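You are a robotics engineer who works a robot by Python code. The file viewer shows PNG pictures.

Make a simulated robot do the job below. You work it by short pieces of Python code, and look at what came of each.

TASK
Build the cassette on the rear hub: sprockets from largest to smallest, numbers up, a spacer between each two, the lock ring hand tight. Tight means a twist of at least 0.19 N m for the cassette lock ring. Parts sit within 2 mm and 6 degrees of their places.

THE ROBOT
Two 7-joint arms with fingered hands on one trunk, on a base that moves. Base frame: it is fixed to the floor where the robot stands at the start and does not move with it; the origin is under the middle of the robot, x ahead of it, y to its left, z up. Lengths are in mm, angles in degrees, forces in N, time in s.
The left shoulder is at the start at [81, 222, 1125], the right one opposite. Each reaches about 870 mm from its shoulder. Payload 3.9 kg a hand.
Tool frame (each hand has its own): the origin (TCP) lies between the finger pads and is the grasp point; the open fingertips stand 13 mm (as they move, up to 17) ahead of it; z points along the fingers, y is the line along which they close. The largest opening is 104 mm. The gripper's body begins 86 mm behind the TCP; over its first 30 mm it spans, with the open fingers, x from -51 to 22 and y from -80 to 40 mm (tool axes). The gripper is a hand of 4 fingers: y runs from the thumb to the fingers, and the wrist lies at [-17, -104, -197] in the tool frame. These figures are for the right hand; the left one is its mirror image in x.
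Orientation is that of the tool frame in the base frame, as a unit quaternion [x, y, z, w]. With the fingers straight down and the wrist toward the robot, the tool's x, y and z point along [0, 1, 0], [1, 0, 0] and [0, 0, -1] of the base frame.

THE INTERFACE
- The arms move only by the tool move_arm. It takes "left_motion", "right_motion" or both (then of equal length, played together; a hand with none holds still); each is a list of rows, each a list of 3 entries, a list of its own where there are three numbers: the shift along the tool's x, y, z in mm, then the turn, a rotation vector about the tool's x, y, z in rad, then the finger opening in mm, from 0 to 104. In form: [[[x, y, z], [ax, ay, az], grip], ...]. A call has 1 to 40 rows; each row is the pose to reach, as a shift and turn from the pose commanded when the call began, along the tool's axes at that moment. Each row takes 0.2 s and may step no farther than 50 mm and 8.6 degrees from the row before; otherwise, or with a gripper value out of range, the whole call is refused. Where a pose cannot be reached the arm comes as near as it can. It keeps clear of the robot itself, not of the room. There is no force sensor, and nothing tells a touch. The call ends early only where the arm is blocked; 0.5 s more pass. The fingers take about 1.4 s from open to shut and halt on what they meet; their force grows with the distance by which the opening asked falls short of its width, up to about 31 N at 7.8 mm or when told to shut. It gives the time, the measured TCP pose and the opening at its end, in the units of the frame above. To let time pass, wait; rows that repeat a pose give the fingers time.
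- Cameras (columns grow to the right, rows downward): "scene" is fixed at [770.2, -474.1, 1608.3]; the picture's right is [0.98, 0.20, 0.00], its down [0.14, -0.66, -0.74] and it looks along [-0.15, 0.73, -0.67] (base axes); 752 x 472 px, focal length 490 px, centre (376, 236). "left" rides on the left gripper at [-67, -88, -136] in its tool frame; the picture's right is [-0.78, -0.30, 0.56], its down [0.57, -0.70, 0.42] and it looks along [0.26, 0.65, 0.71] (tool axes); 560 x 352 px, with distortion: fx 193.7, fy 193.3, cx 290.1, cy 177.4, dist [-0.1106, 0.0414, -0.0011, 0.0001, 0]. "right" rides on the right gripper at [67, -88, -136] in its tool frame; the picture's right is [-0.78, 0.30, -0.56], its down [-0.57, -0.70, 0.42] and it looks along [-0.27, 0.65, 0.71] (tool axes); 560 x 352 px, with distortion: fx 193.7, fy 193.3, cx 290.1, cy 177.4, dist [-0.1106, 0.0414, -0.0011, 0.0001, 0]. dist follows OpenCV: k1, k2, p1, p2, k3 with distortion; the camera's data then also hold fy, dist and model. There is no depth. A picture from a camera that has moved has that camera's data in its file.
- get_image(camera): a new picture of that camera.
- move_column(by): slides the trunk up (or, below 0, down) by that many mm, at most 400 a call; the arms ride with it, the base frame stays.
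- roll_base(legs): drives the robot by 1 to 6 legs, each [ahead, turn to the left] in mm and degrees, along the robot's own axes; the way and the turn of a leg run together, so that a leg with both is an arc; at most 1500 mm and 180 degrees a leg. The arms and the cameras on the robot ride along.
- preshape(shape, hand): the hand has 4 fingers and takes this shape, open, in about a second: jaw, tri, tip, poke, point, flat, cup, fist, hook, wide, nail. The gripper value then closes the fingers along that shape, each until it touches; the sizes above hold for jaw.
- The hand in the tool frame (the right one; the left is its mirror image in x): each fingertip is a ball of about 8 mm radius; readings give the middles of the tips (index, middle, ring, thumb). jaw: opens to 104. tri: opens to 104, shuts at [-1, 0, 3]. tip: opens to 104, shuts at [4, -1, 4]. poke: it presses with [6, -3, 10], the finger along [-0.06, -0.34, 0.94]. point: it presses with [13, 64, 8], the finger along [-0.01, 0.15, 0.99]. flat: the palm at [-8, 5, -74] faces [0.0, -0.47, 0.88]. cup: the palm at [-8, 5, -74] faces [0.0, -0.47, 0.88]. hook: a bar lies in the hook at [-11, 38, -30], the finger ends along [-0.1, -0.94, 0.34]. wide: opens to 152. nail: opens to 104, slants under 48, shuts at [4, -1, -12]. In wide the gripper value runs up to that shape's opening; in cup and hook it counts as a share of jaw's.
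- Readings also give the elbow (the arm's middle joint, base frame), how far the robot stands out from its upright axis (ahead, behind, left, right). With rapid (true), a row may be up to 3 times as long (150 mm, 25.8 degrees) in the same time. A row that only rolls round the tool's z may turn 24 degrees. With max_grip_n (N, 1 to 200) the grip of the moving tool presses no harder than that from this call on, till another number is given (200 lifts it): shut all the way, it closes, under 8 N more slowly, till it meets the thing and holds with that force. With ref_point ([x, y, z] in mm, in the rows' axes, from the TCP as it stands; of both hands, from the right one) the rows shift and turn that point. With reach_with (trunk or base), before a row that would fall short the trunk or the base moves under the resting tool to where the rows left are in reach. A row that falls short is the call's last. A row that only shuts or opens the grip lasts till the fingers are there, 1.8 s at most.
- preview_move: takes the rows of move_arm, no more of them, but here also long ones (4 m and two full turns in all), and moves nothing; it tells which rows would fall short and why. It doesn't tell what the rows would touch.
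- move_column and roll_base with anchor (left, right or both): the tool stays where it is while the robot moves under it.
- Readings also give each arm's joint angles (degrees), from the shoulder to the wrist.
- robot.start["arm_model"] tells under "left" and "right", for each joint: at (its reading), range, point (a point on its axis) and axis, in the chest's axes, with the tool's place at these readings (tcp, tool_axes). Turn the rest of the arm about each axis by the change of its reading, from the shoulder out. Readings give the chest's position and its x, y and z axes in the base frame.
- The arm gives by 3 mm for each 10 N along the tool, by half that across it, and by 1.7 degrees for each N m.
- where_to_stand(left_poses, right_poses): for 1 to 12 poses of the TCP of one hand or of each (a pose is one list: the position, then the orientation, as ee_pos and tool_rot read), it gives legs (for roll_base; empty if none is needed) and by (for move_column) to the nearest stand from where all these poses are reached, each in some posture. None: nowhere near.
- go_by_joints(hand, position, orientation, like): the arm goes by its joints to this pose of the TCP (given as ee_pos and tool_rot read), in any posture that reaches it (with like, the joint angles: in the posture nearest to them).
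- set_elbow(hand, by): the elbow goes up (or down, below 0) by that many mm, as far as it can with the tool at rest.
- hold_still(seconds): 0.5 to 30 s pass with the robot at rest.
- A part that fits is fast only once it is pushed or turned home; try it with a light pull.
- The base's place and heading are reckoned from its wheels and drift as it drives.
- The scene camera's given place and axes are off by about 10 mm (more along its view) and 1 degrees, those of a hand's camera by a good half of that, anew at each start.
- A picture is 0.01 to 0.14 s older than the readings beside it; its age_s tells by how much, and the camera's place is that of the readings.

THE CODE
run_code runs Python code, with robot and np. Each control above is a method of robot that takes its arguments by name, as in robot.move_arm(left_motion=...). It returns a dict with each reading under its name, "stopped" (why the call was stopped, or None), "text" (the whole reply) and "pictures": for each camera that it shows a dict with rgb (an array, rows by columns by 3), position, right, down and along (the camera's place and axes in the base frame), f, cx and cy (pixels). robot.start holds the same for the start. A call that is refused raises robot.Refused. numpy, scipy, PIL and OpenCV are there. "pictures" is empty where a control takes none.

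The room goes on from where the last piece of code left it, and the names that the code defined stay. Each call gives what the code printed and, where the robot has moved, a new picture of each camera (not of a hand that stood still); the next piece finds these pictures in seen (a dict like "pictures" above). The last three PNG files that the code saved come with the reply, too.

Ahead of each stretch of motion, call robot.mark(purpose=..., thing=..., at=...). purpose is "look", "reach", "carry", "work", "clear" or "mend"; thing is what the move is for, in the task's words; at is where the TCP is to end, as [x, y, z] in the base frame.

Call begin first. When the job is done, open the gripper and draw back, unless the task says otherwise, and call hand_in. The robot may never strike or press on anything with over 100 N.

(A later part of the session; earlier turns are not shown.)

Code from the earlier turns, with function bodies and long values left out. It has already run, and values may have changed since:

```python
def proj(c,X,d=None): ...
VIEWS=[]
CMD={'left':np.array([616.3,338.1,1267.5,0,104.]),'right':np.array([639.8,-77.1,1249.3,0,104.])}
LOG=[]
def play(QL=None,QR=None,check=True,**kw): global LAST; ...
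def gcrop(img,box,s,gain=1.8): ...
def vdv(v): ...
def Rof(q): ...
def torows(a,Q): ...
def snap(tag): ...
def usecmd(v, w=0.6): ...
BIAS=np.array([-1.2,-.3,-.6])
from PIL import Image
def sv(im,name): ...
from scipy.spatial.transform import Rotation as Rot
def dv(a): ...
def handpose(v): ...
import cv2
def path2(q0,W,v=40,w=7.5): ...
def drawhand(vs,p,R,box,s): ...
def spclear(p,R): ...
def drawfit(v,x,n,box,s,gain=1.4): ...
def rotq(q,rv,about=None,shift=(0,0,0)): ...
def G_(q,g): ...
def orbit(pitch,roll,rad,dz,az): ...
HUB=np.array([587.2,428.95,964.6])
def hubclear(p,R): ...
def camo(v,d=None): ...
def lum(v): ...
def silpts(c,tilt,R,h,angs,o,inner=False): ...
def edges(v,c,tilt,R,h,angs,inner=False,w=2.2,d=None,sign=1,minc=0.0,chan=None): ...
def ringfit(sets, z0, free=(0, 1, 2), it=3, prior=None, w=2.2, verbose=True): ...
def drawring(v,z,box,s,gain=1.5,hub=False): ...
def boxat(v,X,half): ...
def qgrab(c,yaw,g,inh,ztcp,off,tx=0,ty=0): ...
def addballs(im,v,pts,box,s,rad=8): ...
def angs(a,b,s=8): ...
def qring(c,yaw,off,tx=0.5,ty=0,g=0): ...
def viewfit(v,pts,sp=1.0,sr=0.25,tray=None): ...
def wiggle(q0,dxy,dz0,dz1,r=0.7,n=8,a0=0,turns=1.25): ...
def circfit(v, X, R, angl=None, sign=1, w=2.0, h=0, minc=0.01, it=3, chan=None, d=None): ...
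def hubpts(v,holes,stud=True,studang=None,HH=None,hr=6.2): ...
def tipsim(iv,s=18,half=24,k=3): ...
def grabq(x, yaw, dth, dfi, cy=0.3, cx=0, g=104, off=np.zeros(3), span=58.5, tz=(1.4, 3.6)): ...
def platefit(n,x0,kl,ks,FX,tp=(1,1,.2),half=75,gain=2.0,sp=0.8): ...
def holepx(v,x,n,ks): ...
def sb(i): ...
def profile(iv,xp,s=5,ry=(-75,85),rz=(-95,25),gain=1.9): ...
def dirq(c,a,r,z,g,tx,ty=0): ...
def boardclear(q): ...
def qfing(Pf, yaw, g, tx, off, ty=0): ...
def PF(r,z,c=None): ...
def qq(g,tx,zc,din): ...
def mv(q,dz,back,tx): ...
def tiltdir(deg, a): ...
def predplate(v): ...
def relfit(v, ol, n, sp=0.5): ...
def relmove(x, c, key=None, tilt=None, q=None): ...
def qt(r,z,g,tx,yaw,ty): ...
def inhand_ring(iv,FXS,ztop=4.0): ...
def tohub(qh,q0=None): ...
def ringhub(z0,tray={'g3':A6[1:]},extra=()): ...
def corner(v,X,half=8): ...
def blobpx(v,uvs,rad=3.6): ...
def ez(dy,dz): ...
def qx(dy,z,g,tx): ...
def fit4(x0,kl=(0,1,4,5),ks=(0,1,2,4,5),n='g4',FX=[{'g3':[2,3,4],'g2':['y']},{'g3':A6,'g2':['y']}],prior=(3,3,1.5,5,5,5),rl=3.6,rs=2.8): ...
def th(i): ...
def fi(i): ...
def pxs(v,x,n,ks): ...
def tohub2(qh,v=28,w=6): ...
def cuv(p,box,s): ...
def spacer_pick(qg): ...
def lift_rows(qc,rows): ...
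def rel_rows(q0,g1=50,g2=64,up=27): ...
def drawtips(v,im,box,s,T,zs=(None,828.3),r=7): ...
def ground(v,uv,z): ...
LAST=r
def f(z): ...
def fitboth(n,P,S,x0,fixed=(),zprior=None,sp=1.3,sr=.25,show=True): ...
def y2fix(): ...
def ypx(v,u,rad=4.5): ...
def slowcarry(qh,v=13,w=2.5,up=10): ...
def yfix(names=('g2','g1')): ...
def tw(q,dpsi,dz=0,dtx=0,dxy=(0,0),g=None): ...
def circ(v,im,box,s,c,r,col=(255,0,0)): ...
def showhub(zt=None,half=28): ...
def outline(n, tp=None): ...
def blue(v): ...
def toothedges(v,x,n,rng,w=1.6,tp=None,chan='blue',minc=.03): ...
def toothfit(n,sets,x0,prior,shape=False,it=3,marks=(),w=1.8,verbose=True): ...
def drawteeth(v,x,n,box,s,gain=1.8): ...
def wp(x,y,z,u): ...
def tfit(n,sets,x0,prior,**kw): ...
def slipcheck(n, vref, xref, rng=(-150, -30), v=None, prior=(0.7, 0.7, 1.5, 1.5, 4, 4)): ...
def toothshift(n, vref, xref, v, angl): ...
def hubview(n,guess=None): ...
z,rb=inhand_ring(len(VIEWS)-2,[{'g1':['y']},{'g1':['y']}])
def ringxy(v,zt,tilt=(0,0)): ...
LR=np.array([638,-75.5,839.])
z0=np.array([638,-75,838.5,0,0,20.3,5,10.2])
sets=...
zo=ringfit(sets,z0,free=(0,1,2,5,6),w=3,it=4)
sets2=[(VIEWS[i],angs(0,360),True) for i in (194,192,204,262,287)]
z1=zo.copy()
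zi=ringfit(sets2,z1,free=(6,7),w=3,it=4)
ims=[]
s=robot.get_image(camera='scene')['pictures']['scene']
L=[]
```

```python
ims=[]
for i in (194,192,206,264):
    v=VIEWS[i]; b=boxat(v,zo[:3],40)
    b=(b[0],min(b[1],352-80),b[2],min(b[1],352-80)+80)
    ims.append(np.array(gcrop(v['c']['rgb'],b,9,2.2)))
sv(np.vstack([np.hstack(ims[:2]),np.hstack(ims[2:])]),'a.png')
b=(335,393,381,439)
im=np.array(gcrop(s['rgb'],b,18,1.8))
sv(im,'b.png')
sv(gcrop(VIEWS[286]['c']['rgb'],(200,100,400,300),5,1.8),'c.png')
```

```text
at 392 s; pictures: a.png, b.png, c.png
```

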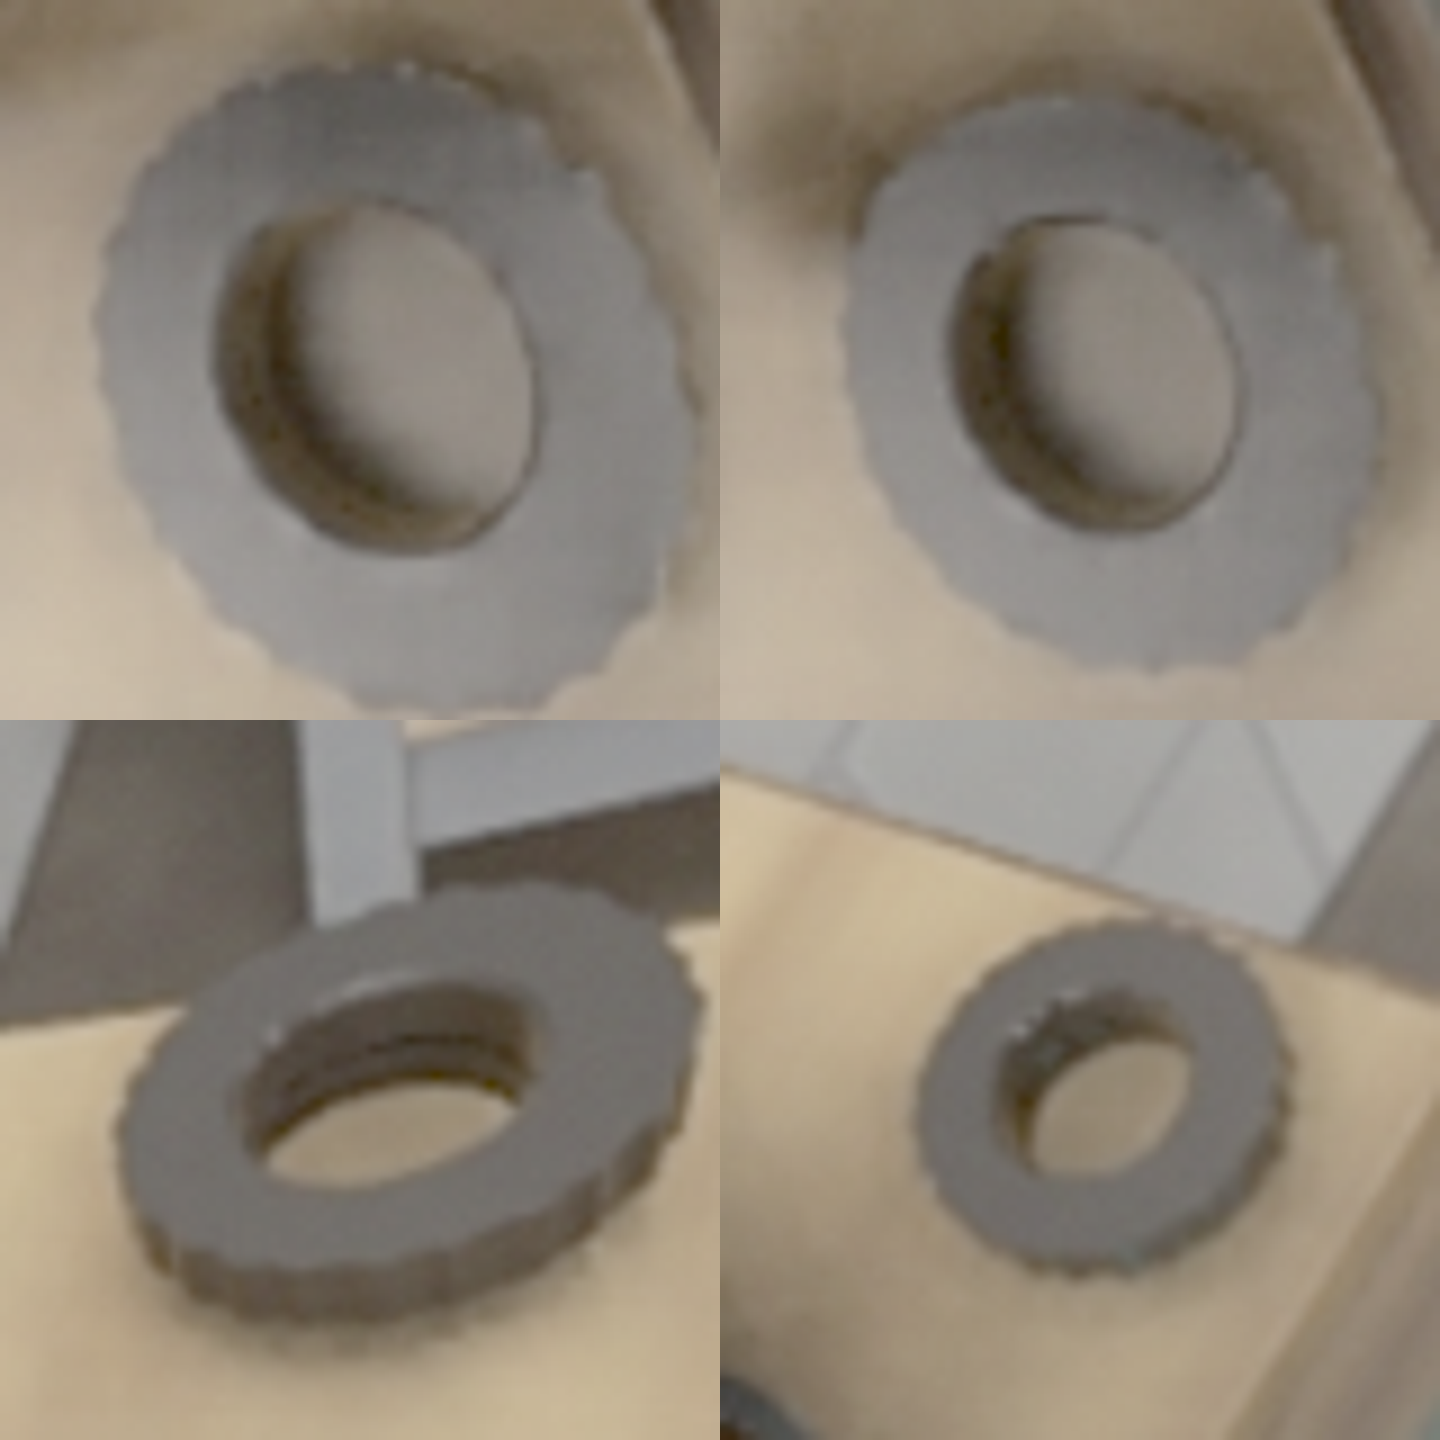

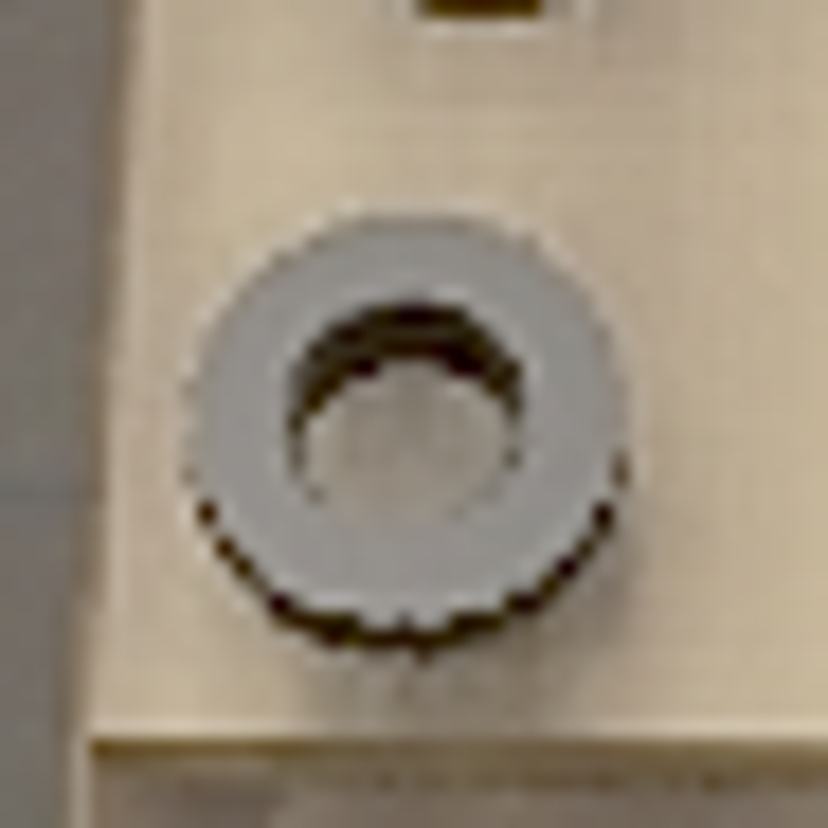

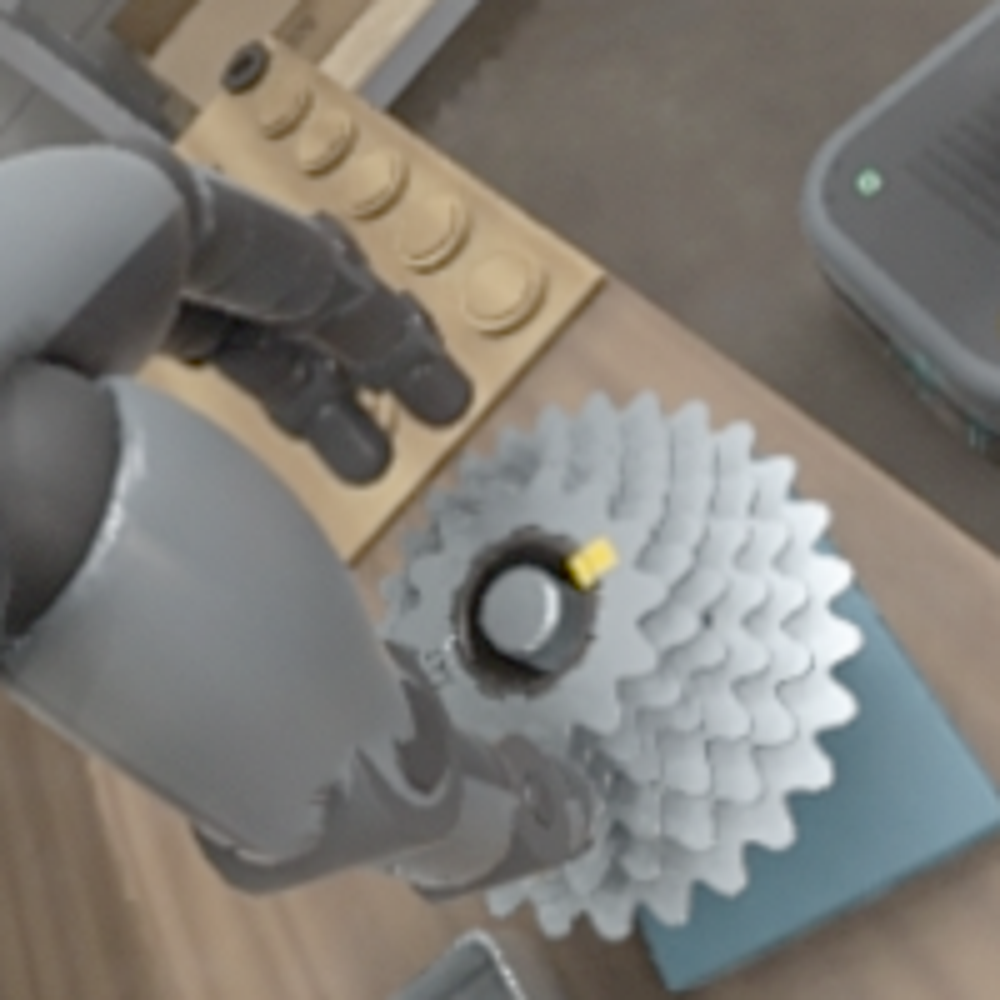

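```python
np.set_printoptions(linewidth=200)
for c,r in LOG[-45:]:
    print(np.round(c,1),np.round(np.array(r['left_ee_pos'])-c[:3],1),r['left_grip_width'],r['left_fingertips'][0],r['left_fingertips'][1],r['left_fingertips'][3])
print(BIAS)
print(robot.start['arm_model']['left'])
```

```text
[690.7  63.7 828.7 -29.2  34.   -0.    0. ] [ 0.3  0.6 -0.1] 35.0 [-9.4, 24.0, -12.5] [10.9, -3.2, -45.7] [-0.4, -27.7, -13.2]
[691.   63.6 823.4 -29.2   0.   -0.    0. ] [-0.2 -0.2  0.7] 20.7 [-9.5, 14.4, -11.7] [10.9, -3.2, -45.7] [-1.3, -19.7, -13.9]
[691.   63.6 835.4 -29.2   0.   -0.    0. ] [-1.1  0.9 -0.1] 14.8 [-8.7, 13.1, -11.5] [11.0, -2.9, -53.1] [-0.1, -18.1, -12.8]
[582.  453.  965.7 -62.7   0.    0.4  -1.1] [-0.8 -3.4  0.4] 0.3 [-7.0, 2.7, -11.2] [11.0, -2.9, -53.1] [-0.3, -7.3, -13.4]
[659.1 241.  857.7  37.1  86.    0.7  -0. ] [-0.5  0.2  0.2] 82.7 [-11.0, 49.4, 3.7] [11.2, -3.2, -45.3] [-0.1, -51.8, 2.7]
[660.3 239.5 840.6  36.9   0.    0.7  -0. ] [-1.  -0.1  1.2] 68.6 [-10.7, 43.0, 3.8] [10.2, 43.3, 3.8] [-0.1, -44.3, 3.2]
[660.3 239.5 845.1  36.9   0.    0.7  -0. ] [-0.6 -1.6 -0.3] 68.1 [-11.0, 40.4, 4.3] [10.7, 42.2, 2.8] [-0.1, -44.3, 3.2]
[660.3 239.5 847.1  36.9   0.    0.7  -0. ] [ 1.3 -0.3  0.1] 61.2 [-10.1, 39.6, 4.1] [10.9, 33.6, 3.3] [0.0, -40.9, 2.4]
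[660.3 239.5 842.5  36.9  86.    0.7  -0. ] [-0.3 -0.5 -0.1] 86.2 [-10.6, 49.5, 4.1] [10.2, 51.5, 4.0] [0.3, -51.8, 2.7]
[659.3 239.5 841.8  37.5   0.   -0.8  -0. ] [ 1.7  0.2 -0.5] 71.5 [-11.0, 40.8, 3.7] [10.6, 40.2, 4.4] [-0.2, -44.3, 3.7]
[659.3 239.5 848.8  37.5   0.   -0.8  -0. ] [-0.1 -0.8 -0.4] 71.5 [-11.0, 40.8, 3.7] [10.6, 40.2, 4.4] [-0.2, -44.3, 3.7]
[586.3 428.1 969.2   5.4   0.   -0.7   2.9] [ 0.1 -0.9  0.1] 69.3 [-11.0, 40.8, 3.7] [10.6, 40.2, 4.4] [-0.2, -44.3, 3.7]
[586.  429.1 964.1   4.8   0.   -1.    5.9] [ 0.5 -1.   1.2] 68.0 [-10.0, 41.2, 4.3] [10.6, 40.2, 4.4] [1.4, -44.6, 2.1]
[586.  429.1 963.5   5.8   0.    0.    5.9] [ 1.5  0.6 -0.8] 69.9 [-10.8, 40.6, 3.7] [10.6, 40.2, 4.4] [-0.4, -44.9, 3.4]
[587.  427.1 990.5   2.8  80.    0.    2. ] [ 0.9 -0.4  0.1] 81.8 [-11.0, 45.6, 4.9] [10.5, 46.1, 4.1] [-0.5, -46.6, 3.9]
[617.2  48.6 855.2 -15.   58.    0.3   0. ] [-0.5 -0.8 -0.3] 58.8 [-9.9, 37.1, 3.9] [10.9, 37.7, 4.4] [0.3, -37.8, 3.5]
[616.9  50.2 842.2 -15.    0.    0.3   0. ] [ 0.6 -0.9 -0.1] 35.6 [-8.9, 23.2, 3.5] [9.7, 21.2, 3.6] [0.2, -33.1, 3.5]
[618.7  49.8 855.2 -15.    0.    0.3   0. ] [0.5 1.3 0.1] 33.6 [-8.9, 23.2, 3.5] [11.7, 21.8, 3.7] [0.0, -32.5, 2.6]
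[588.7 426.9 973.4 -15.    0.    0.8  -1.5] [-0.2  0.8  1. ] 34.2 [-8.9, 23.2, 3.5] [11.7, 21.8, 3.7] [0.0, -32.5, 2.6]
[589.  427.2 966.2 -15.    0.    0.8  -1.5] [0.4 1.1 1.9] 34.7 [-8.9, 23.2, 3.5] [11.1, 20.8, 3.7] [0.0, -32.5, 2.6]
[590.  426.2 993.2 -15.   64.    0.8  -1.5] [-0.5 -0.7 -0.6] 65.3 [-10.0, 40.0, 4.0] [11.3, 40.6, 3.6] [-0.4, -40.6, 2.8]
[814.8 135.6 855.3  -0.5  72.    0.2   0. ] [-1.5 -1.  -0.7] 73.5 [-11.5, 42.7, 3.9] [11.0, 43.0, 3.6] [-0.2, -45.3, 3.0]
[815.1 136.2 841.1  -0.2   0.    0.2   0. ] [0.5 0.7 1. ] 61.9 [-10.6, 38.1, 4.1] [11.1, 37.1, 3.3] [0.6, -41.2, 3.3]
[816.1 136.2 846.1  -0.2   0.    0.2   0. ] [-0.4 -0.2 -1.8] 61.3 [-10.6, 38.1, 4.1] [11.0, 35.9, 4.1] [0.6, -41.2, 3.3]
[700.  205.  868.   25.    0.    0.2   0. ] [ 0.1  0.9 -1.2] 61.2 [-10.4, 36.4, 3.8] [11.0, 35.9, 4.1] [1.0, -41.1, 3.2]
[585.3 430.3 972.6  63.7   0.    1.1   0.1] [-1.7  1.  -0.9] 60.4 [-9.6, 37.7, 4.3] [10.9, 36.3, 2.5] [0.2, -41.4, 2.9]
[585.1 429.6 967.9  63.7   0.    1.1   0.1] [ 0.3  0.7 -0.3] 60.3 [-9.9, 36.9, 4.5] [10.9, 36.3, 2.5] [0.2, -41.4, 2.9]
[584.8 429.6 966.5  63.7   0.    1.1   0.1] [0.2 0.4 1.5] 60.3 [-9.9, 36.9, 4.5] [10.9, 36.3, 2.5] [0.2, -41.4, 2.9]
[584.8 429.6 967.7  63.7  72.    1.1   0.1] [ 0.4 -0.4  0.7] 70.4 [-10.4, 43.2, 4.5] [10.7, 42.6, 4.8] [0.5, -46.0, 2.9]
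[585.8 425.6 992.7  58.7  72.    1.1   0.1] [ 0.6 -1.3 -0. ] 70.3 [-10.4, 43.2, 4.5] [10.7, 42.6, 4.8] [0.5, -46.0, 2.9]
[629.4 -10.  855.5 -15.   58.    0.3   0. ] [-1.2 -2.2  1.2] 57.4 [-9.8, 36.8, 3.7] [10.8, 37.0, 4.0] [0.3, -38.9, 3.7]
[629.4  -8.6 842.4 -15.    0.    0.3   0. ] [ 1.1 -1.8  0.8] 35.3 [-8.7, 22.0, 3.9] [10.9, 20.2, 4.0] [0.4, -32.8, 2.5]
[631.1  -9.1 855.4 -15.    0.    0.3   0. ] [ 0.1  0.6 -0.2] 33.1 [-8.7, 22.0, 3.9] [10.9, 20.2, 4.0] [0.4, -32.8, 2.5]
[590.4 427.4 973.8 -15.    0.    1.5  -1.2] [-0.2  0.7 -1.3] 32.7 [-8.9, 20.8, 4.4] [10.9, 20.2, 4.0] [0.4, -32.8, 2.5]
[591.2 428.  972.1 -15.    0.    1.5  -1.2] [ 0.2 -0.3  0.6] 32.7 [-8.9, 20.8, 4.4] [10.9, 20.2, 4.0] [0.4, -32.8, 2.5]
[591.4 428.8 972.1 -15.    0.    1.5  -1.2] [ 0.5 -1.4  1.1] 32.7 [-8.9, 20.8, 4.4] [10.9, 20.2, 4.0] [0.4, -32.8, 2.5]
[591.4 428.8 972.9 -15.   50.    1.5  -1.2] [ 0.3 -0.3 -0.4] 52.4 [-9.8, 33.1, 3.7] [11.1, 34.8, 4.1] [0.0, -34.8, 2.2]
[592.4 425.8 994.9 -11.   62.    1.5  -1.2] [-1.3 -0.3  1.4] 62.1 [-10.3, 38.2, 4.0] [11.1, 38.4, 3.7] [-0.2, -39.1, 2.8]
[664.1 229.6 855.3  82.4  64.    0.2   0. ] [ 1.3 -0.5  0.4] 64.5 [-10.3, 38.8, 4.7] [11.1, 38.4, 3.7] [0.2, -40.2, 2.5]
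[663.4 230.2 841.7  82.4   0.   -0.1   0. ] [0.9 0.5 0.2] 57.1 [-10.1, 34.1, 3.5] [11.1, 34.3, 4.0] [0.2, -38.8, 3.2]
[663.7 231.9 847.2  82.4   0.   -0.1   0. ] [ 0.4 -0.4  0.8] 54.4 [-10.1, 34.1, 3.5] [11.7, 33.1, 4.7] [0.4, -37.0, 2.8]
[657. 243. 870. -10.   0.  -0.   0.] [0.3 0.2 0.2] 53.0 [-10.1, 34.1, 3.5] [11.4, 33.8, 4.0] [0.4, -37.0, 2.8]
[586.1 427.5 973.7 -94.4   0.   -0.2   0.2] [-1.2  0.2  0.2] 52.9 [-10.1, 34.1, 3.5] [11.4, 33.8, 4.0] [0.4, -37.0, 2.8]
[585.8 427.9 971.4 -94.4   0.   -0.2   0.2] [ 0.1 -2.7  1.2] 49.0 [-10.3, 32.0, 4.1] [11.0, 31.5, 4.0] [0.7, -32.6, 3.2]
[585.8 427.9 989.4 -94.4  66.   -0.2   0.2] [ 0.9  0.9 -0.2] 65.9 [-10.7, 39.8, 4.4] [11.0, 39.2, 3.6] [0.6, -42.1, 2.0]
[-1.2 -0.3 -0.6]
{'at': [31.16, 69.34, 16.0, 127.12, 75.01, -110.58, 38.38], 'range': [[-66.0, 170.0], [-23.0, 147.0], [-147.0, 147.0], [2.0, 144.0], [-164.0, 164.0], [-115.0, 115.0], [-172.0, 172.0]], 'point': [[69.8, 153.5, 0.1], [80.4, 222.1, 2.9], [108.0, 301.0, -20.3], [193.4, 483.9, -53.7], [254.5, 441.4, 31.4], [371.8, 354.9, 221.9], [404.9, 354.9, 178.0]], 'axis': [[0.0001, -0.9553, -0.2956], [0.8557, -0.1529, 0.4944], [-0.3175, -0.9095, 0.2682], [0.6287, -0.4137, -0.6585], [-0.3744, 0.5812, -0.7225], [-0.4957, -0.7839, -0.3737], [-0.602, 0.0, 0.7985]], 'slides': [False, False, False, False, False, False, False], 'tcp': [476.3, 338.1, 25.3], 'tool_axes': [[0.0, 1.0, 0.0], [1.0, 0.0, 0.0003], [0.0003, 0.0, -1.0]]}
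at 392 s; pictures: none, as the robot has not moved
```

```python
print(rb)
q0=CMD['left'].copy()
for sgn in (+1,-1):
    Q=[tw(q0,sgn*a,dz=-9) for a in np.arange(8,321,8)]
    t=robot.preview_move(left_motion=torows(q0,Q))['text']
    print(sgn,t[:900]); 
for y in range(-220,181,20):
    q=q0.copy(); q[2]=978; q[3]=y
    print(y,boardclear(q),round(spclear(q[:3],Rof(q))),end=' | ')
for c,r in LOG[-12:]:
    print(np.round(c,1),r['left_joint angles'],r['left_elbow'])
```

```text
[ 0.1  -2.56  4.5 ]
1 every row is in reach
left fingertips at the last pose, as now bent (base frame): [[551.0, 406.0, 977.0], [566.0, 392.0, 977.0], [612.0, 412.0, 1035.0], [615.0, 458.0, 977.0]]
-1 every row is in reach
left fingertips at the last pose, as now bent (base frame): [[601.0, 390.0, 977.0], [618.0, 402.0, 977.0], [606.0, 451.0, 1035.0], [561.0, 462.0, 977.0]]
-220 102 155 | -200 100 162 | -180 108 174 | -160 121 188 | -140 124 184 | -120 133 167 | -100 145 153 | -80 150 144 | -60 144 142 | -40 142 146 | -20 131 158 | 0 127 168 | 20 130 152 | 40 140 143 | 60 155 141 | 80 164 149 | 100 136 158 | 120 115 154 | 140 102 155 | 160 100 162 | 180 108 174 | [590.4 427.4 973.8 -15.    0.    1.5  -1.2] [18.8, 107.5, -64.4, 119.4, 48.5, -8.6, 43.5] [235.7, 505.7, 1405.5]
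[591.2 428.  972.1 -15.    0.    1.5  -1.2] [19.0, 107.2, -64.6, 119.0, 49.7, -8.1, 42.3] [235.1, 505.7, 1403.2]
[591.4 428.8 972.1 -15.    0.    1.5  -1.2] [19.1, 107.2, -64.7, 118.9, 50.0, -8.0, 42.0] [235.1, 505.7, 1403.2]
[591.4 428.8 972.9 -15.   50.    1.5  -1.2] [19.1, 107.2, -64.7, 118.9, 50.3, -8.1, 41.8] [235.1, 505.7, 1403.2]
[592.4 425.8 994.9 -11.   62.    1.5  -1.2] [18.7, 110.8, -63.3, 121.8, 43.2, -9.6, 53.7] [230.2, 499.7, 1421.4]
[664.1 229.6 855.3  82.4  64.    0.2   0. ] [34.7, 37.5, -66.0, 89.2, 25.5, -101.5, 140.6] [388.0, 361.6, 1148.1]
[663.4 230.2 841.7  82.4   0.   -0.1   0. ] [34.4, 36.4, -67.0, 86.5, 24.6, -100.0, 140.7] [390.6, 355.7, 1142.1]
[663.7 231.9 847.2  82.4   0.   -0.1   0. ] [34.3, 37.0, -66.4, 87.6, 24.8, -100.6, 140.3] [389.8, 357.6, 1145.3]
[657. 243. 870. -10.   0.  -0.   0.] [37.5, 71.1, -84.3, 106.6, 7.1, -33.4, 84.7] [340.7, 473.7, 1257.0]
[586.1 427.5 973.7 -94.4   0.   -0.2   0.2] [78.5, 87.0, -129.4, 77.4, -15.0, 62.5, 45.3] [343.2, 481.6, 1385.0]
[585.8 427.9 971.4 -94.4   0.   -0.2   0.2] [72.4, 87.7, -121.3, 76.6, -18.5, 63.1, 47.4] [339.6, 484.8, 1379.2]
[585.8 427.9 989.4 -94.4  66.   -0.2   0.2] [74.3, 89.6, -120.9, 77.9, -20.2, 64.3, 49.2] [332.8, 487.2, 1385.7]
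at 392 s; pictures: scene
```

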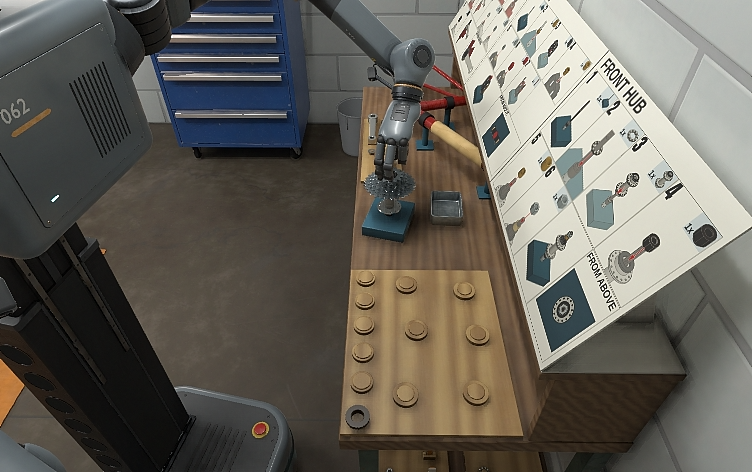

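```python
for i in range(260,288,2): print(i,VIEWS[i]['tag'],end=' | ')
ims=[]
for i in (262,264,266):
    v=VIEWS[i]; ims.append(np.array(gcrop(v['c']['rgb'],(245,150,345,250),6,2.0)))
ims2=[]
for i in (263,265,267):
    v=VIEWS[i]; b=boxat(v,v['cmd'][:3],25); ims2.append(np.array(gcrop(v['c']['rgb'],b,12,2.0)))
sv(np.vstack([np.hstack(ims),np.hstack(ims2)]),'a.png')
```

```text
260 g2 released | 262 sp5 hover | 264 sp5 lifted | 266 sp5 hub hover | 268 sp5 low | 270 sp5 low2 | 272 sp5 open | 274 g1 hover | 276 g1 closed | 278 g1 test | 280 g1 mid | 282 g1 hub hover | 284 g1 low | 286 g1 released |
at 392 s; pictures: a.png
```

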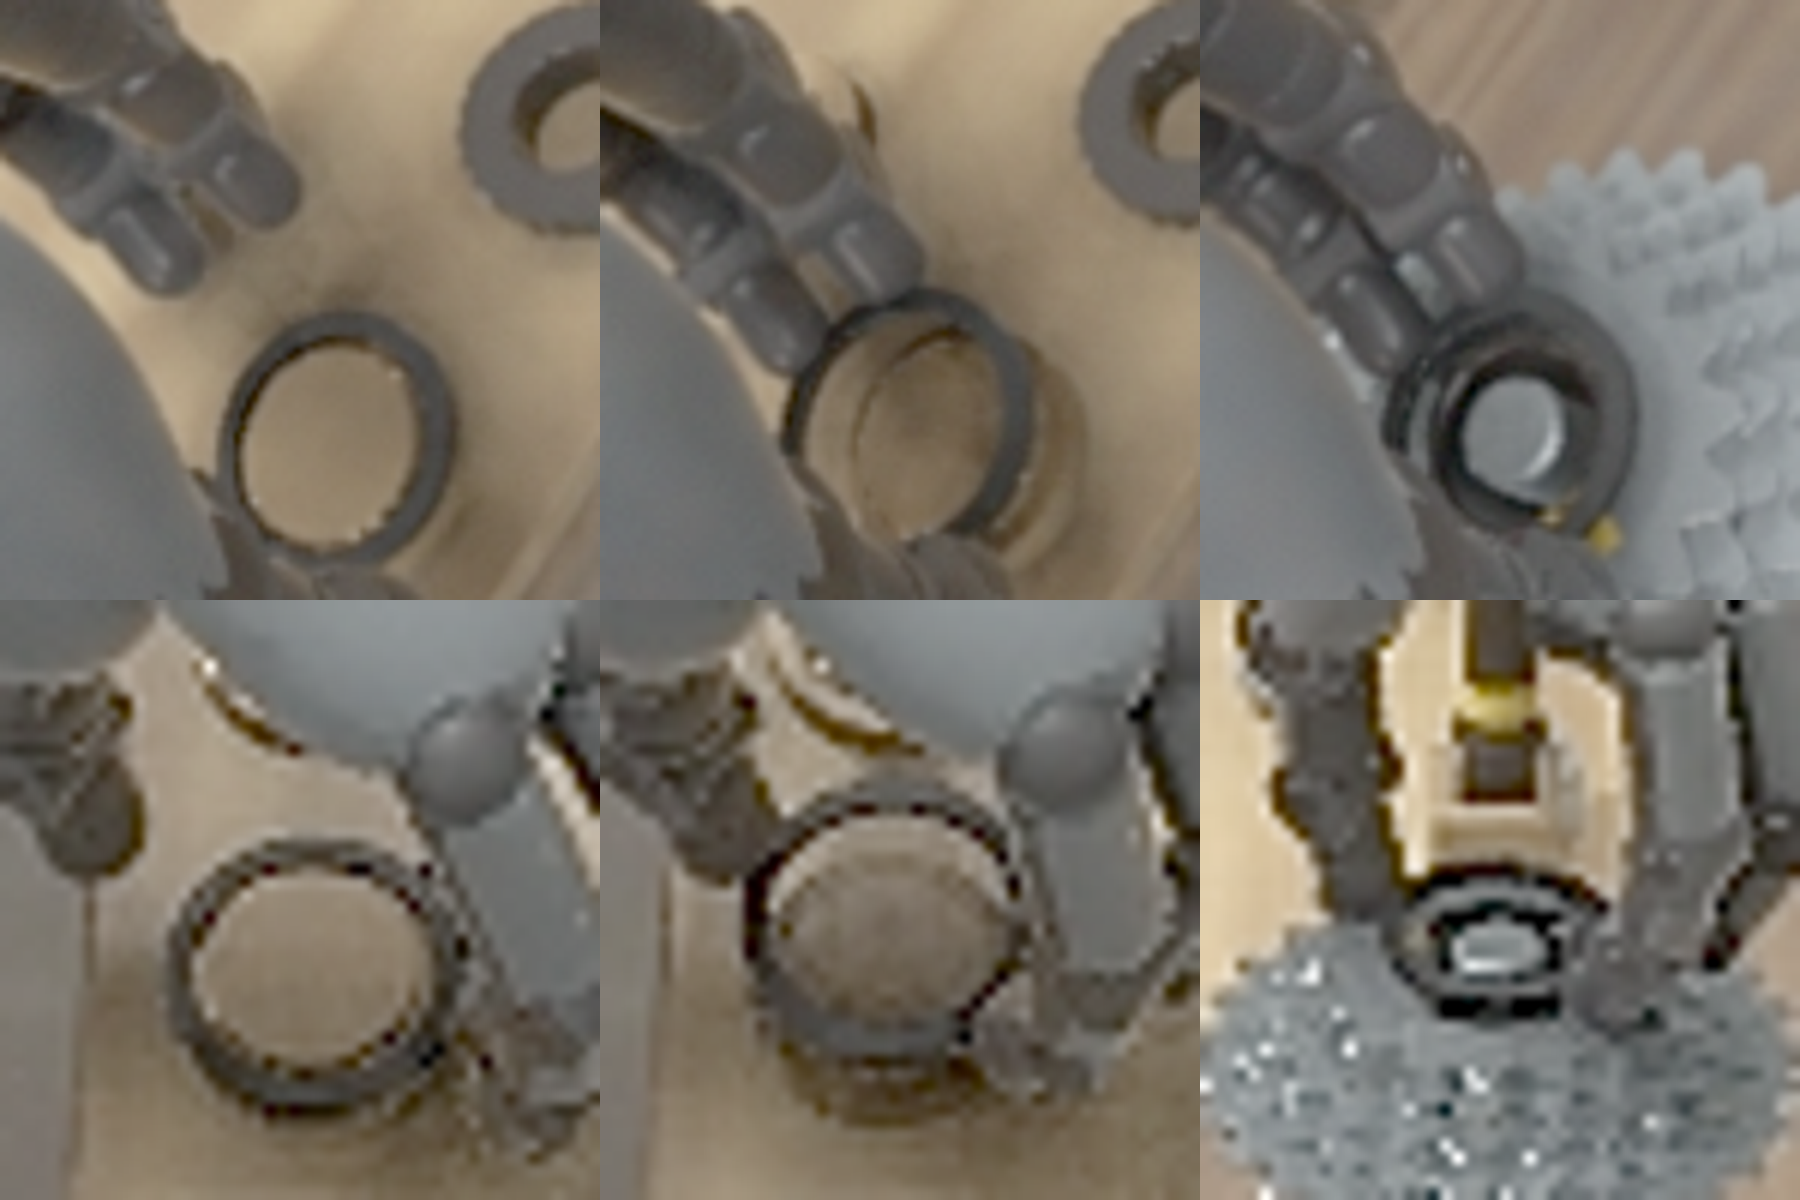

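```python
LR=np.array([636.9,-74.2,838.5])
qhov=np.array([LR[0]+1.2,LR[1]-0.3,857.0,-15,58,0.3,0.0])
q0=CMD['left'].copy(); D=qhov-q0
a=q0+D*0.05; a[2]=996; b=q0+D*0.22; b[2]=990; c=q0+D*0.6; c[2]=930; d=q0+D*0.95; d[2]=874
Q=path2(q0,[a,b,c,d,qhov],v=38,w=7)
print(len(Q)); print(np.round(Q,1)); print([boardclear(q) for q in Q])
robot.mark(purpose='reach',thing='lock ring',at=[LR[0],LR[1],843.0])
play(Q)
snap('lr hover'); vl,vs=VIEWS[-2:]; usecmd(vl,.6)
bl=boxat(vl,LR,34); bsr=boxat(vs,LR,24)
sv(np.hstack([drawring(vl,zo,bl,12,2.0),drawring(vs,zo,bsr,17,1.8)]),'a.png')
```

```text
16
[[587.2 413.9 994.2 -92.2  65.8  -0.2   0.2]
 [590.3 384.6 995.6 -87.5  65.3  -0.1   0.2]
 [594.1 347.7 993.1 -81.7  64.7  -0.1   0.1]
 [598.  311.  989.2 -75.9  64.1  -0.1   0.1]
 [601.7 274.7 982.  -70.2  63.6  -0.    0.1]
 [605.4 239.4 971.3 -64.6  63.   -0.    0.1]
 [609.  204.6 958.7 -59.1  62.4   0.    0.1]
 [612.6 170.1 945.4 -53.7  61.9   0.1   0.1]
 [616.2 135.3 932.9 -48.2  61.3   0.1   0.1]
 [619.9 100.  922.1 -42.6  60.8   0.1   0.1]
 [623.6  64.3 912.4 -36.9  60.2   0.2   0. ]
 [627.4  28.7 902.5 -31.3  59.6   0.2   0. ]
 [631.   -6.6 891.5 -25.7  59.1   0.2   0. ]
 [634.6 -41.  877.9 -20.3  58.5   0.3   0. ]
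 [637.  -63.9 864.9 -16.7  58.2   0.3   0. ]
 [638.1 -74.5 857.  -15.   58.    0.3   0. ]]
[159, 162, 163, 163, 164, 164, 164, 166, 169, 173, 177, 182, 188, 195, 201, 205]
t 395.9 stopped None cmd [638.1 -74.5 857.  -15.   58.    0.3   0. ] d [ 0.6 -1.1  1.4] yaw -15.12 tilt [-0.43 -0.19] grip 58.9
views 288 289 cam-cmd [ 0.83 -2.6   1.47] rot err [ 0.07 -0.22  0.26] tips [[-9.7, 37.1, 4.3], [10.7, 36.1, 4.5], [29.4, -7.5, -54.3], [0.0, -37.8, 2.5]]
at 396 s; pictures: scene, left, a.png
```

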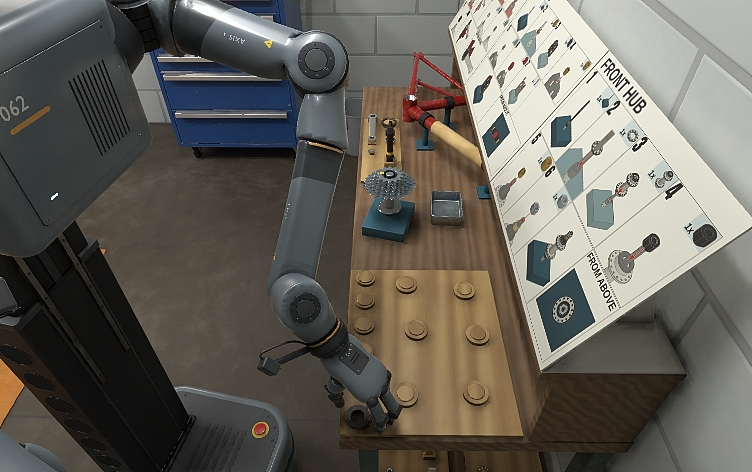

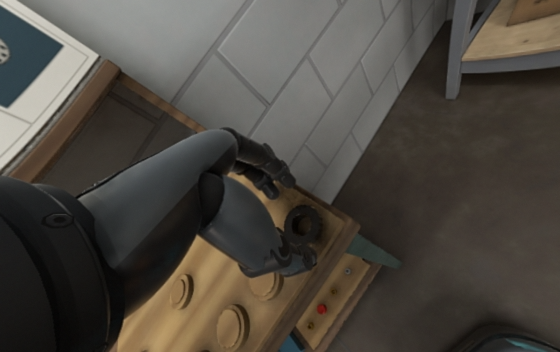

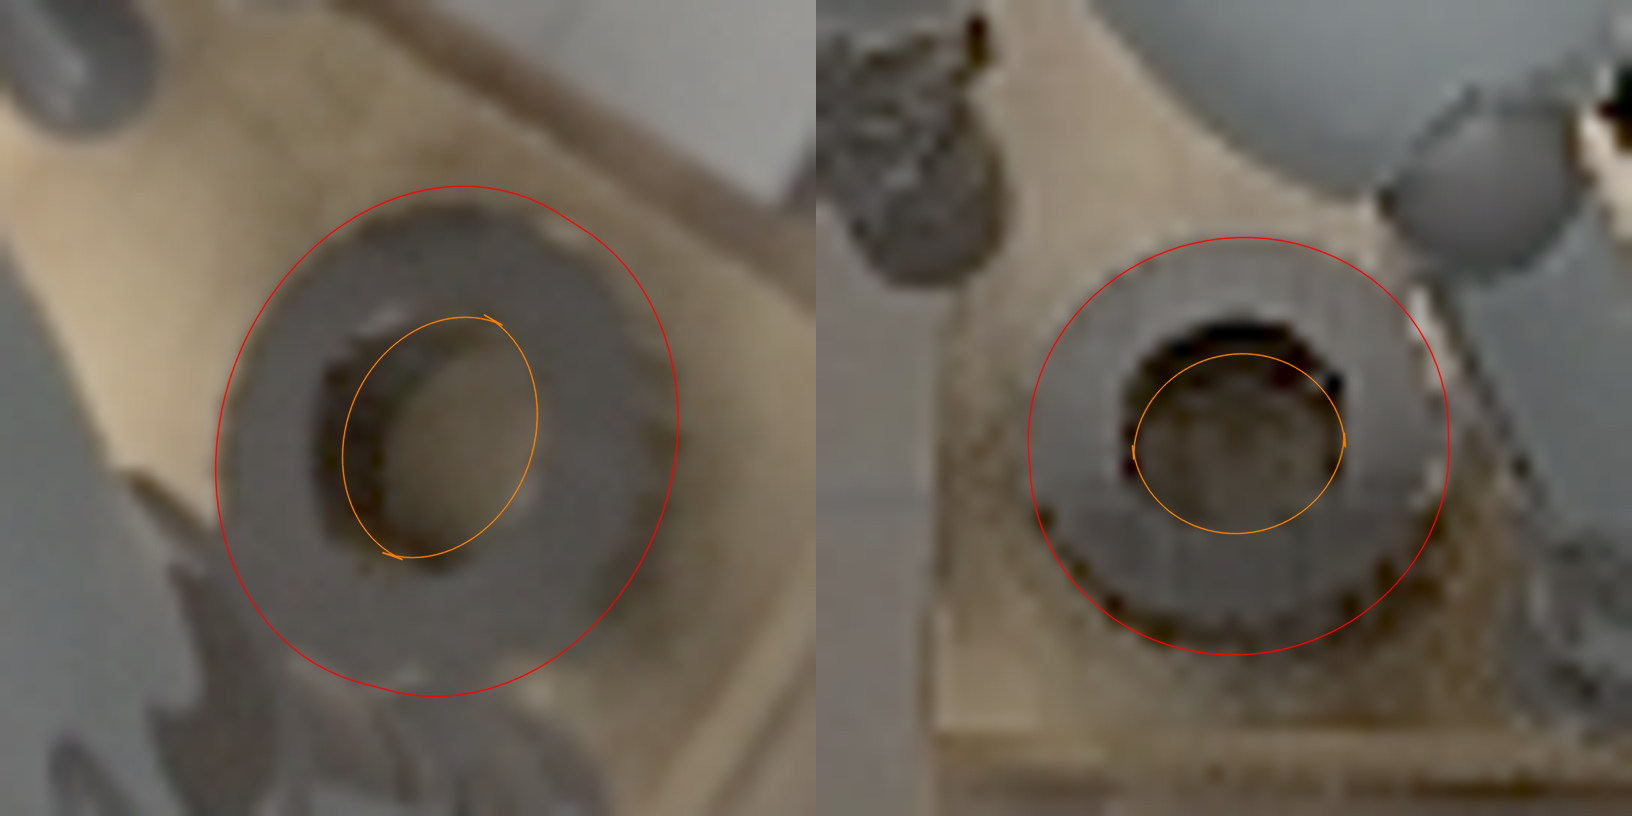

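```python
def polyv(v,im,box,s,c,r,col,tilt=(0,0),h=0):
    Rm=Rot.from_rotvec(np.radians([tilt[0],tilt[1],0])).as_matrix()
    P=np.array([np.array(c)+Rm@(r*dv(a)-np.array([0,0,h])) for a in range(0,361,5)])
    uv=proj(v['c'],P,v.get('d',vdv(v)))
    cv2.polylines(im,[(((uv+0.5-box[:2])*s)*16).astype(np.int32)],False,col,1,cv2.LINE_AA,4); return im
def drawlr(v,z,box,s,gain=2.0,H=9.5,hub=False,low=True):
    im=np.array(gcrop(v['c']['rgb'],box,s,gain))
    polyv(v,im,box,s,z[:3],z[5],(255,0,0),z[3:5]); polyv(v,im,box,s,z[:3],z[7],(255,0,0),z[3:5])
    if low:
        polyv(v,im,box,s,z[:3],z[5],(255,160,0),z[3:5],z[6]); polyv(v,im,box,s,z[:3],z[7],(0,160,255),z[3:5],H)
    if hub:
        for r_ in (8.5,14): polyv(v,im,box,s,HUB,r_,(0,255,0))
    return im
z0=np.array([636.2,-73.5,838.5,0,0,20.1,4.5,10.4])
pl,Rl=handpose(vl); print('hand',pl,pl-CMD['left'][:3])
z=ringfit([(vl,angs(-140,120),False)],z0,free=(0,1,5),prior=np.array([3,3,1,1,1,.5,.5,.5]))
print('in hand',Rl.T@(z[:3]-pl))
zs=ringfit([(vs,angs(0,359),False,1,0.004)],z0,free=(0,1,5),prior=np.array([3,3,1,1,1,.5,.5,.5]))
ims=[drawlr(vl,z,bl,12),drawlr(vs,zs,bsr,17,1.8)]
v=VIEWS[206]; b=boxat(v,zo[:3],34)
z2=ringfit([(v,angs(0,359),False,0)],z0,free=(0,1,5,6),prior=np.array([3,3,1,1,1,.5,1.5,.5]))
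v2=VIEWS[192]; b2=boxat(v2,zo[:3],34)
z3=ringfit([(v2,angs(0,359),False,0)],z0,free=(0,1,5),prior=np.array([3,3,1,1,1,.5,1.5,.5]))
sv(np.vstack([np.hstack(ims),np.hstack([drawlr(v,z2,b,12),drawlr(v2,z3,b2,12)])]),'a.png')
```

```text
hand [637.67 -75.42 857.21] [-0.43 -0.92  0.21]
ring [636.95 -73.5  838.5    0.     0.    19.19   4.5   10.4 ] sd [0.13 0.09 0.09] n [25] rms px 0.23
in hand [ 1.74 -1.08 18.71]
ring [636.84 -74.53 838.5    0.     0.    20.38   4.5   10.4 ] sd [0.17 0.13 0.11] n [37] rms px 0.37
ring [636.45 -75.17 838.5    0.     0.    19.84   6.95  10.4 ] sd [0.07 0.12 0.06 0.25] n [45] rms px 0.29
ring [636.77 -74.26 838.5    0.     0.    19.98   4.5   10.4 ] sd [0.05 0.07 0.04] n [39] rms px 0.41
at 396 s; pictures: a.png
```

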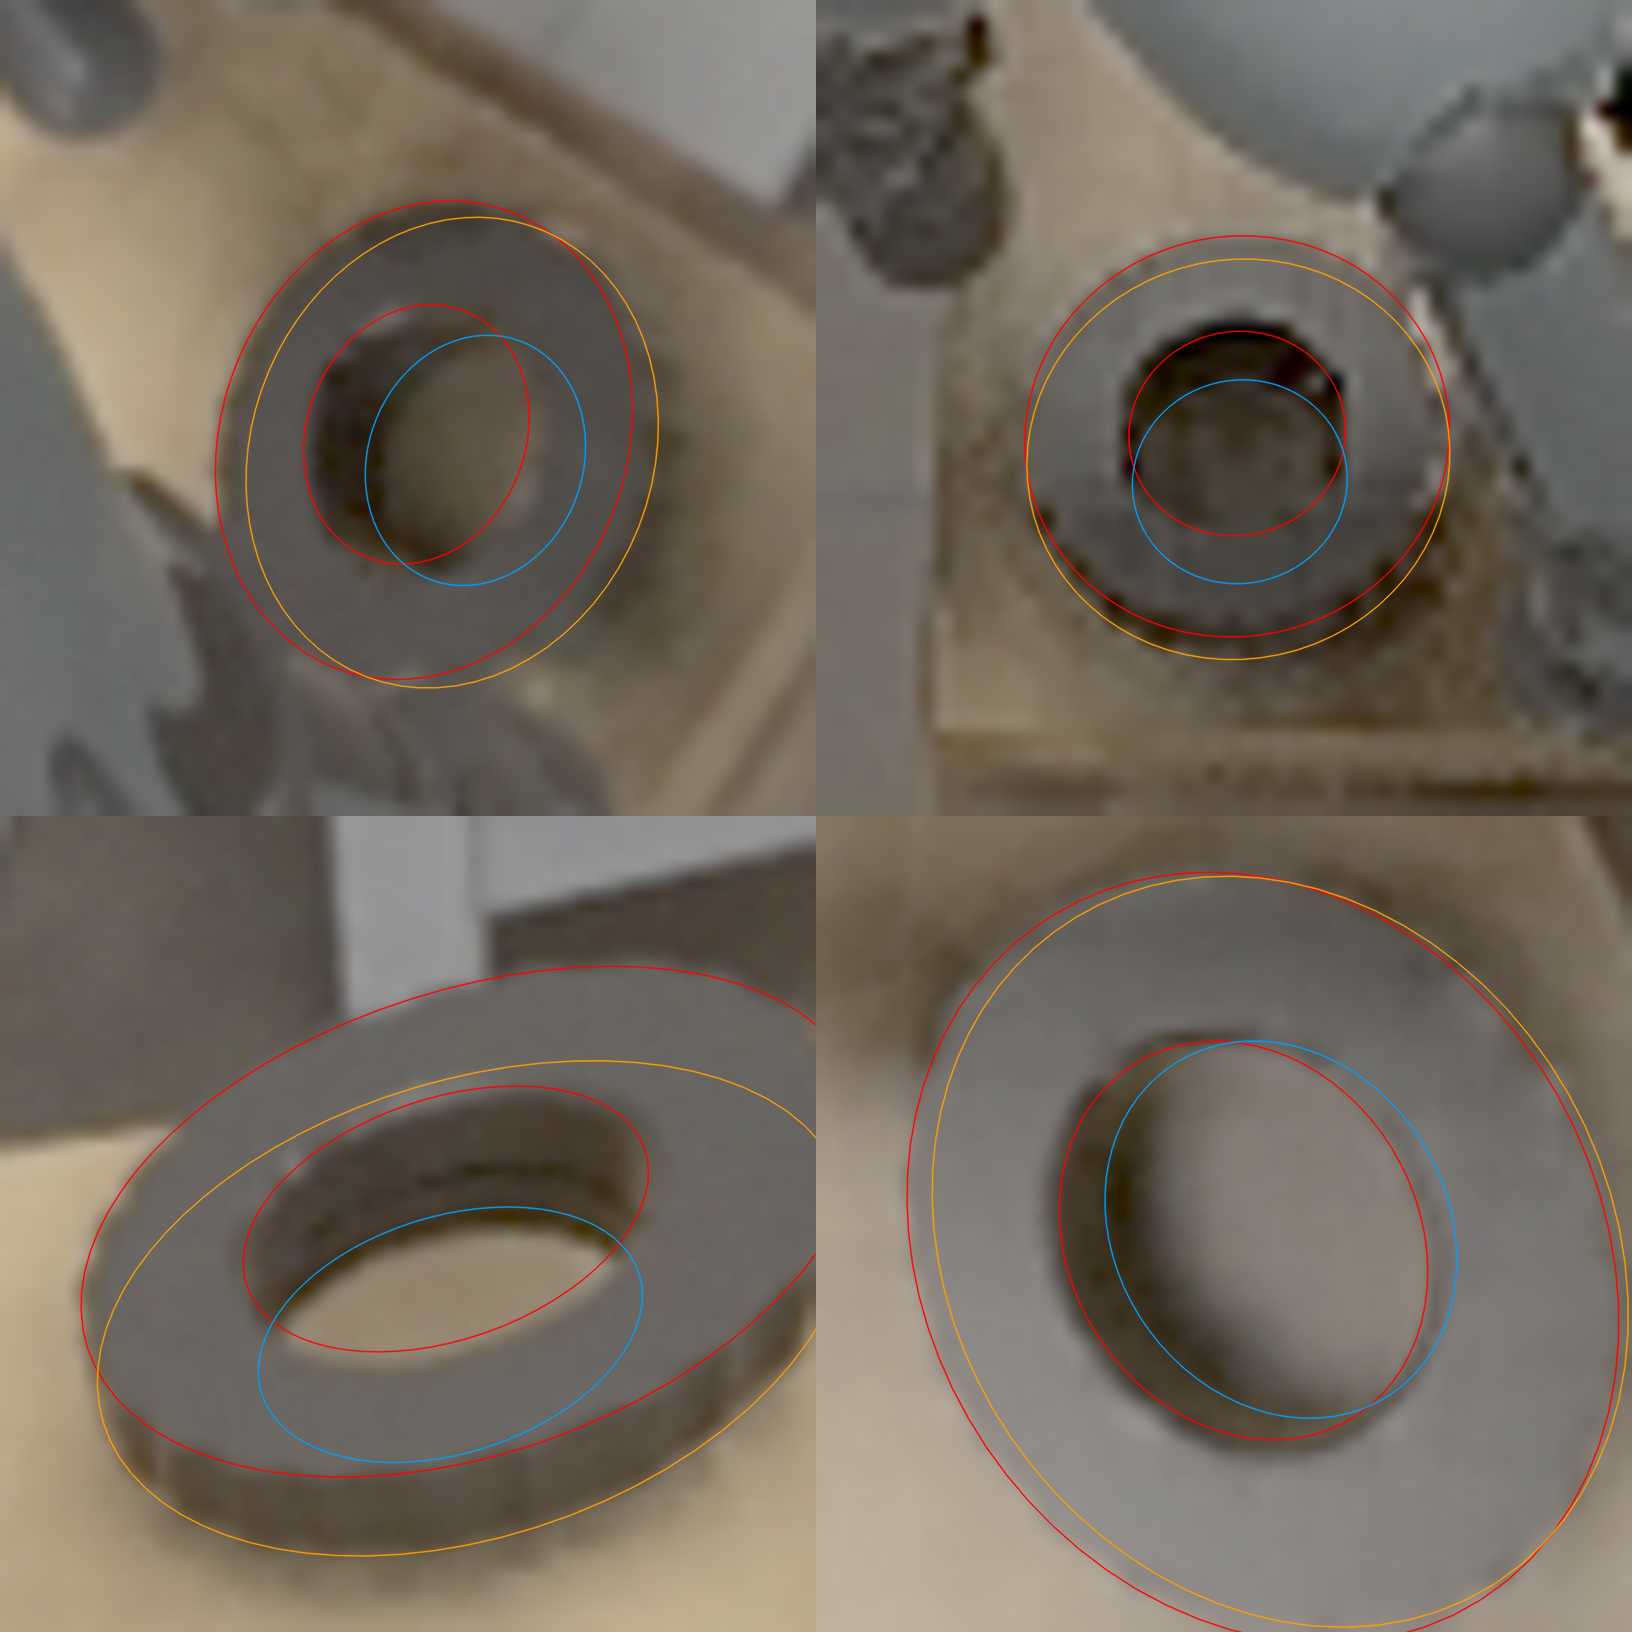

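```python
qg=CMD['left'].copy(); qg[2]=843.0; qg[:2]+=[-0.3,0.3]
robot.mark(purpose='reach',thing='lock ring',at=list(map(float,qg[:3])))
qc=spacer_pick(qg)
snap('lr closed')
robot.mark(purpose='carry',thing='lock ring',at=[587.2,429.0,980.0])
play(lift_rows(qc,[(0,1.5),(0,5),(0,10),(0,15)]),max_grip_n=5)
snap('lr lifted'); vl,vs=VIEWS[-2:]; usecmd(vl,.6)
ims=[];ims2=[]
for i in (-4,-2):
    ims.append(np.array(gcrop(VIEWS[i]['c']['rgb'],(255,170,335,250),10,2.3))); ims2.append(np.array(gcrop(VIEWS[i+1]['c']['rgb'],(333,388,383,438),16,2.0)))
sv(np.vstack([np.hstack(ims),np.hstack(ims2)]),'a.png')
```

```text
t 398.6 stopped None cmd [637.8 -74.2 843.  -15.    0.    0.3   0. ] d [ 1.1 -1.2  0.6] yaw -14.70 tilt [-0.34 -0.12] grip 31.2
tips [[-9.1, 21.5, 4.5], [11.0, 21.8, 4.2], [30.5, -7.0, -56.9], [0.3, -27.1, 3.5]]
views 290 291 cam-cmd [-1.29  0.82  0.54] rot err [ 0.07 -0.08 -0.2 ] tips [[-9.1, 21.5, 4.5], [11.0, 21.8, 4.2], [30.5, -7.0, -56.9], [0.3, -27.1, 3.5]]
t 399.7 stopped None cmd [637.8 -74.2 858.  -15.    0.    0.3   0. ] d [ 0.9 -0.4  0.4] yaw -14.70 tilt [-0.34 -0.12] grip 31.6
views 292 293 cam-cmd [-0.75 -2.26  0.08] rot err [ 0.12 -0.24 -0.11] tips [[-9.1, 21.5, 4.5], [11.0, 21.8, 4.2], [30.2, -4.3, -62.0], [0.3, -27.1, 3.5]]
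at 400 s; pictures: scene, left, a.png
```

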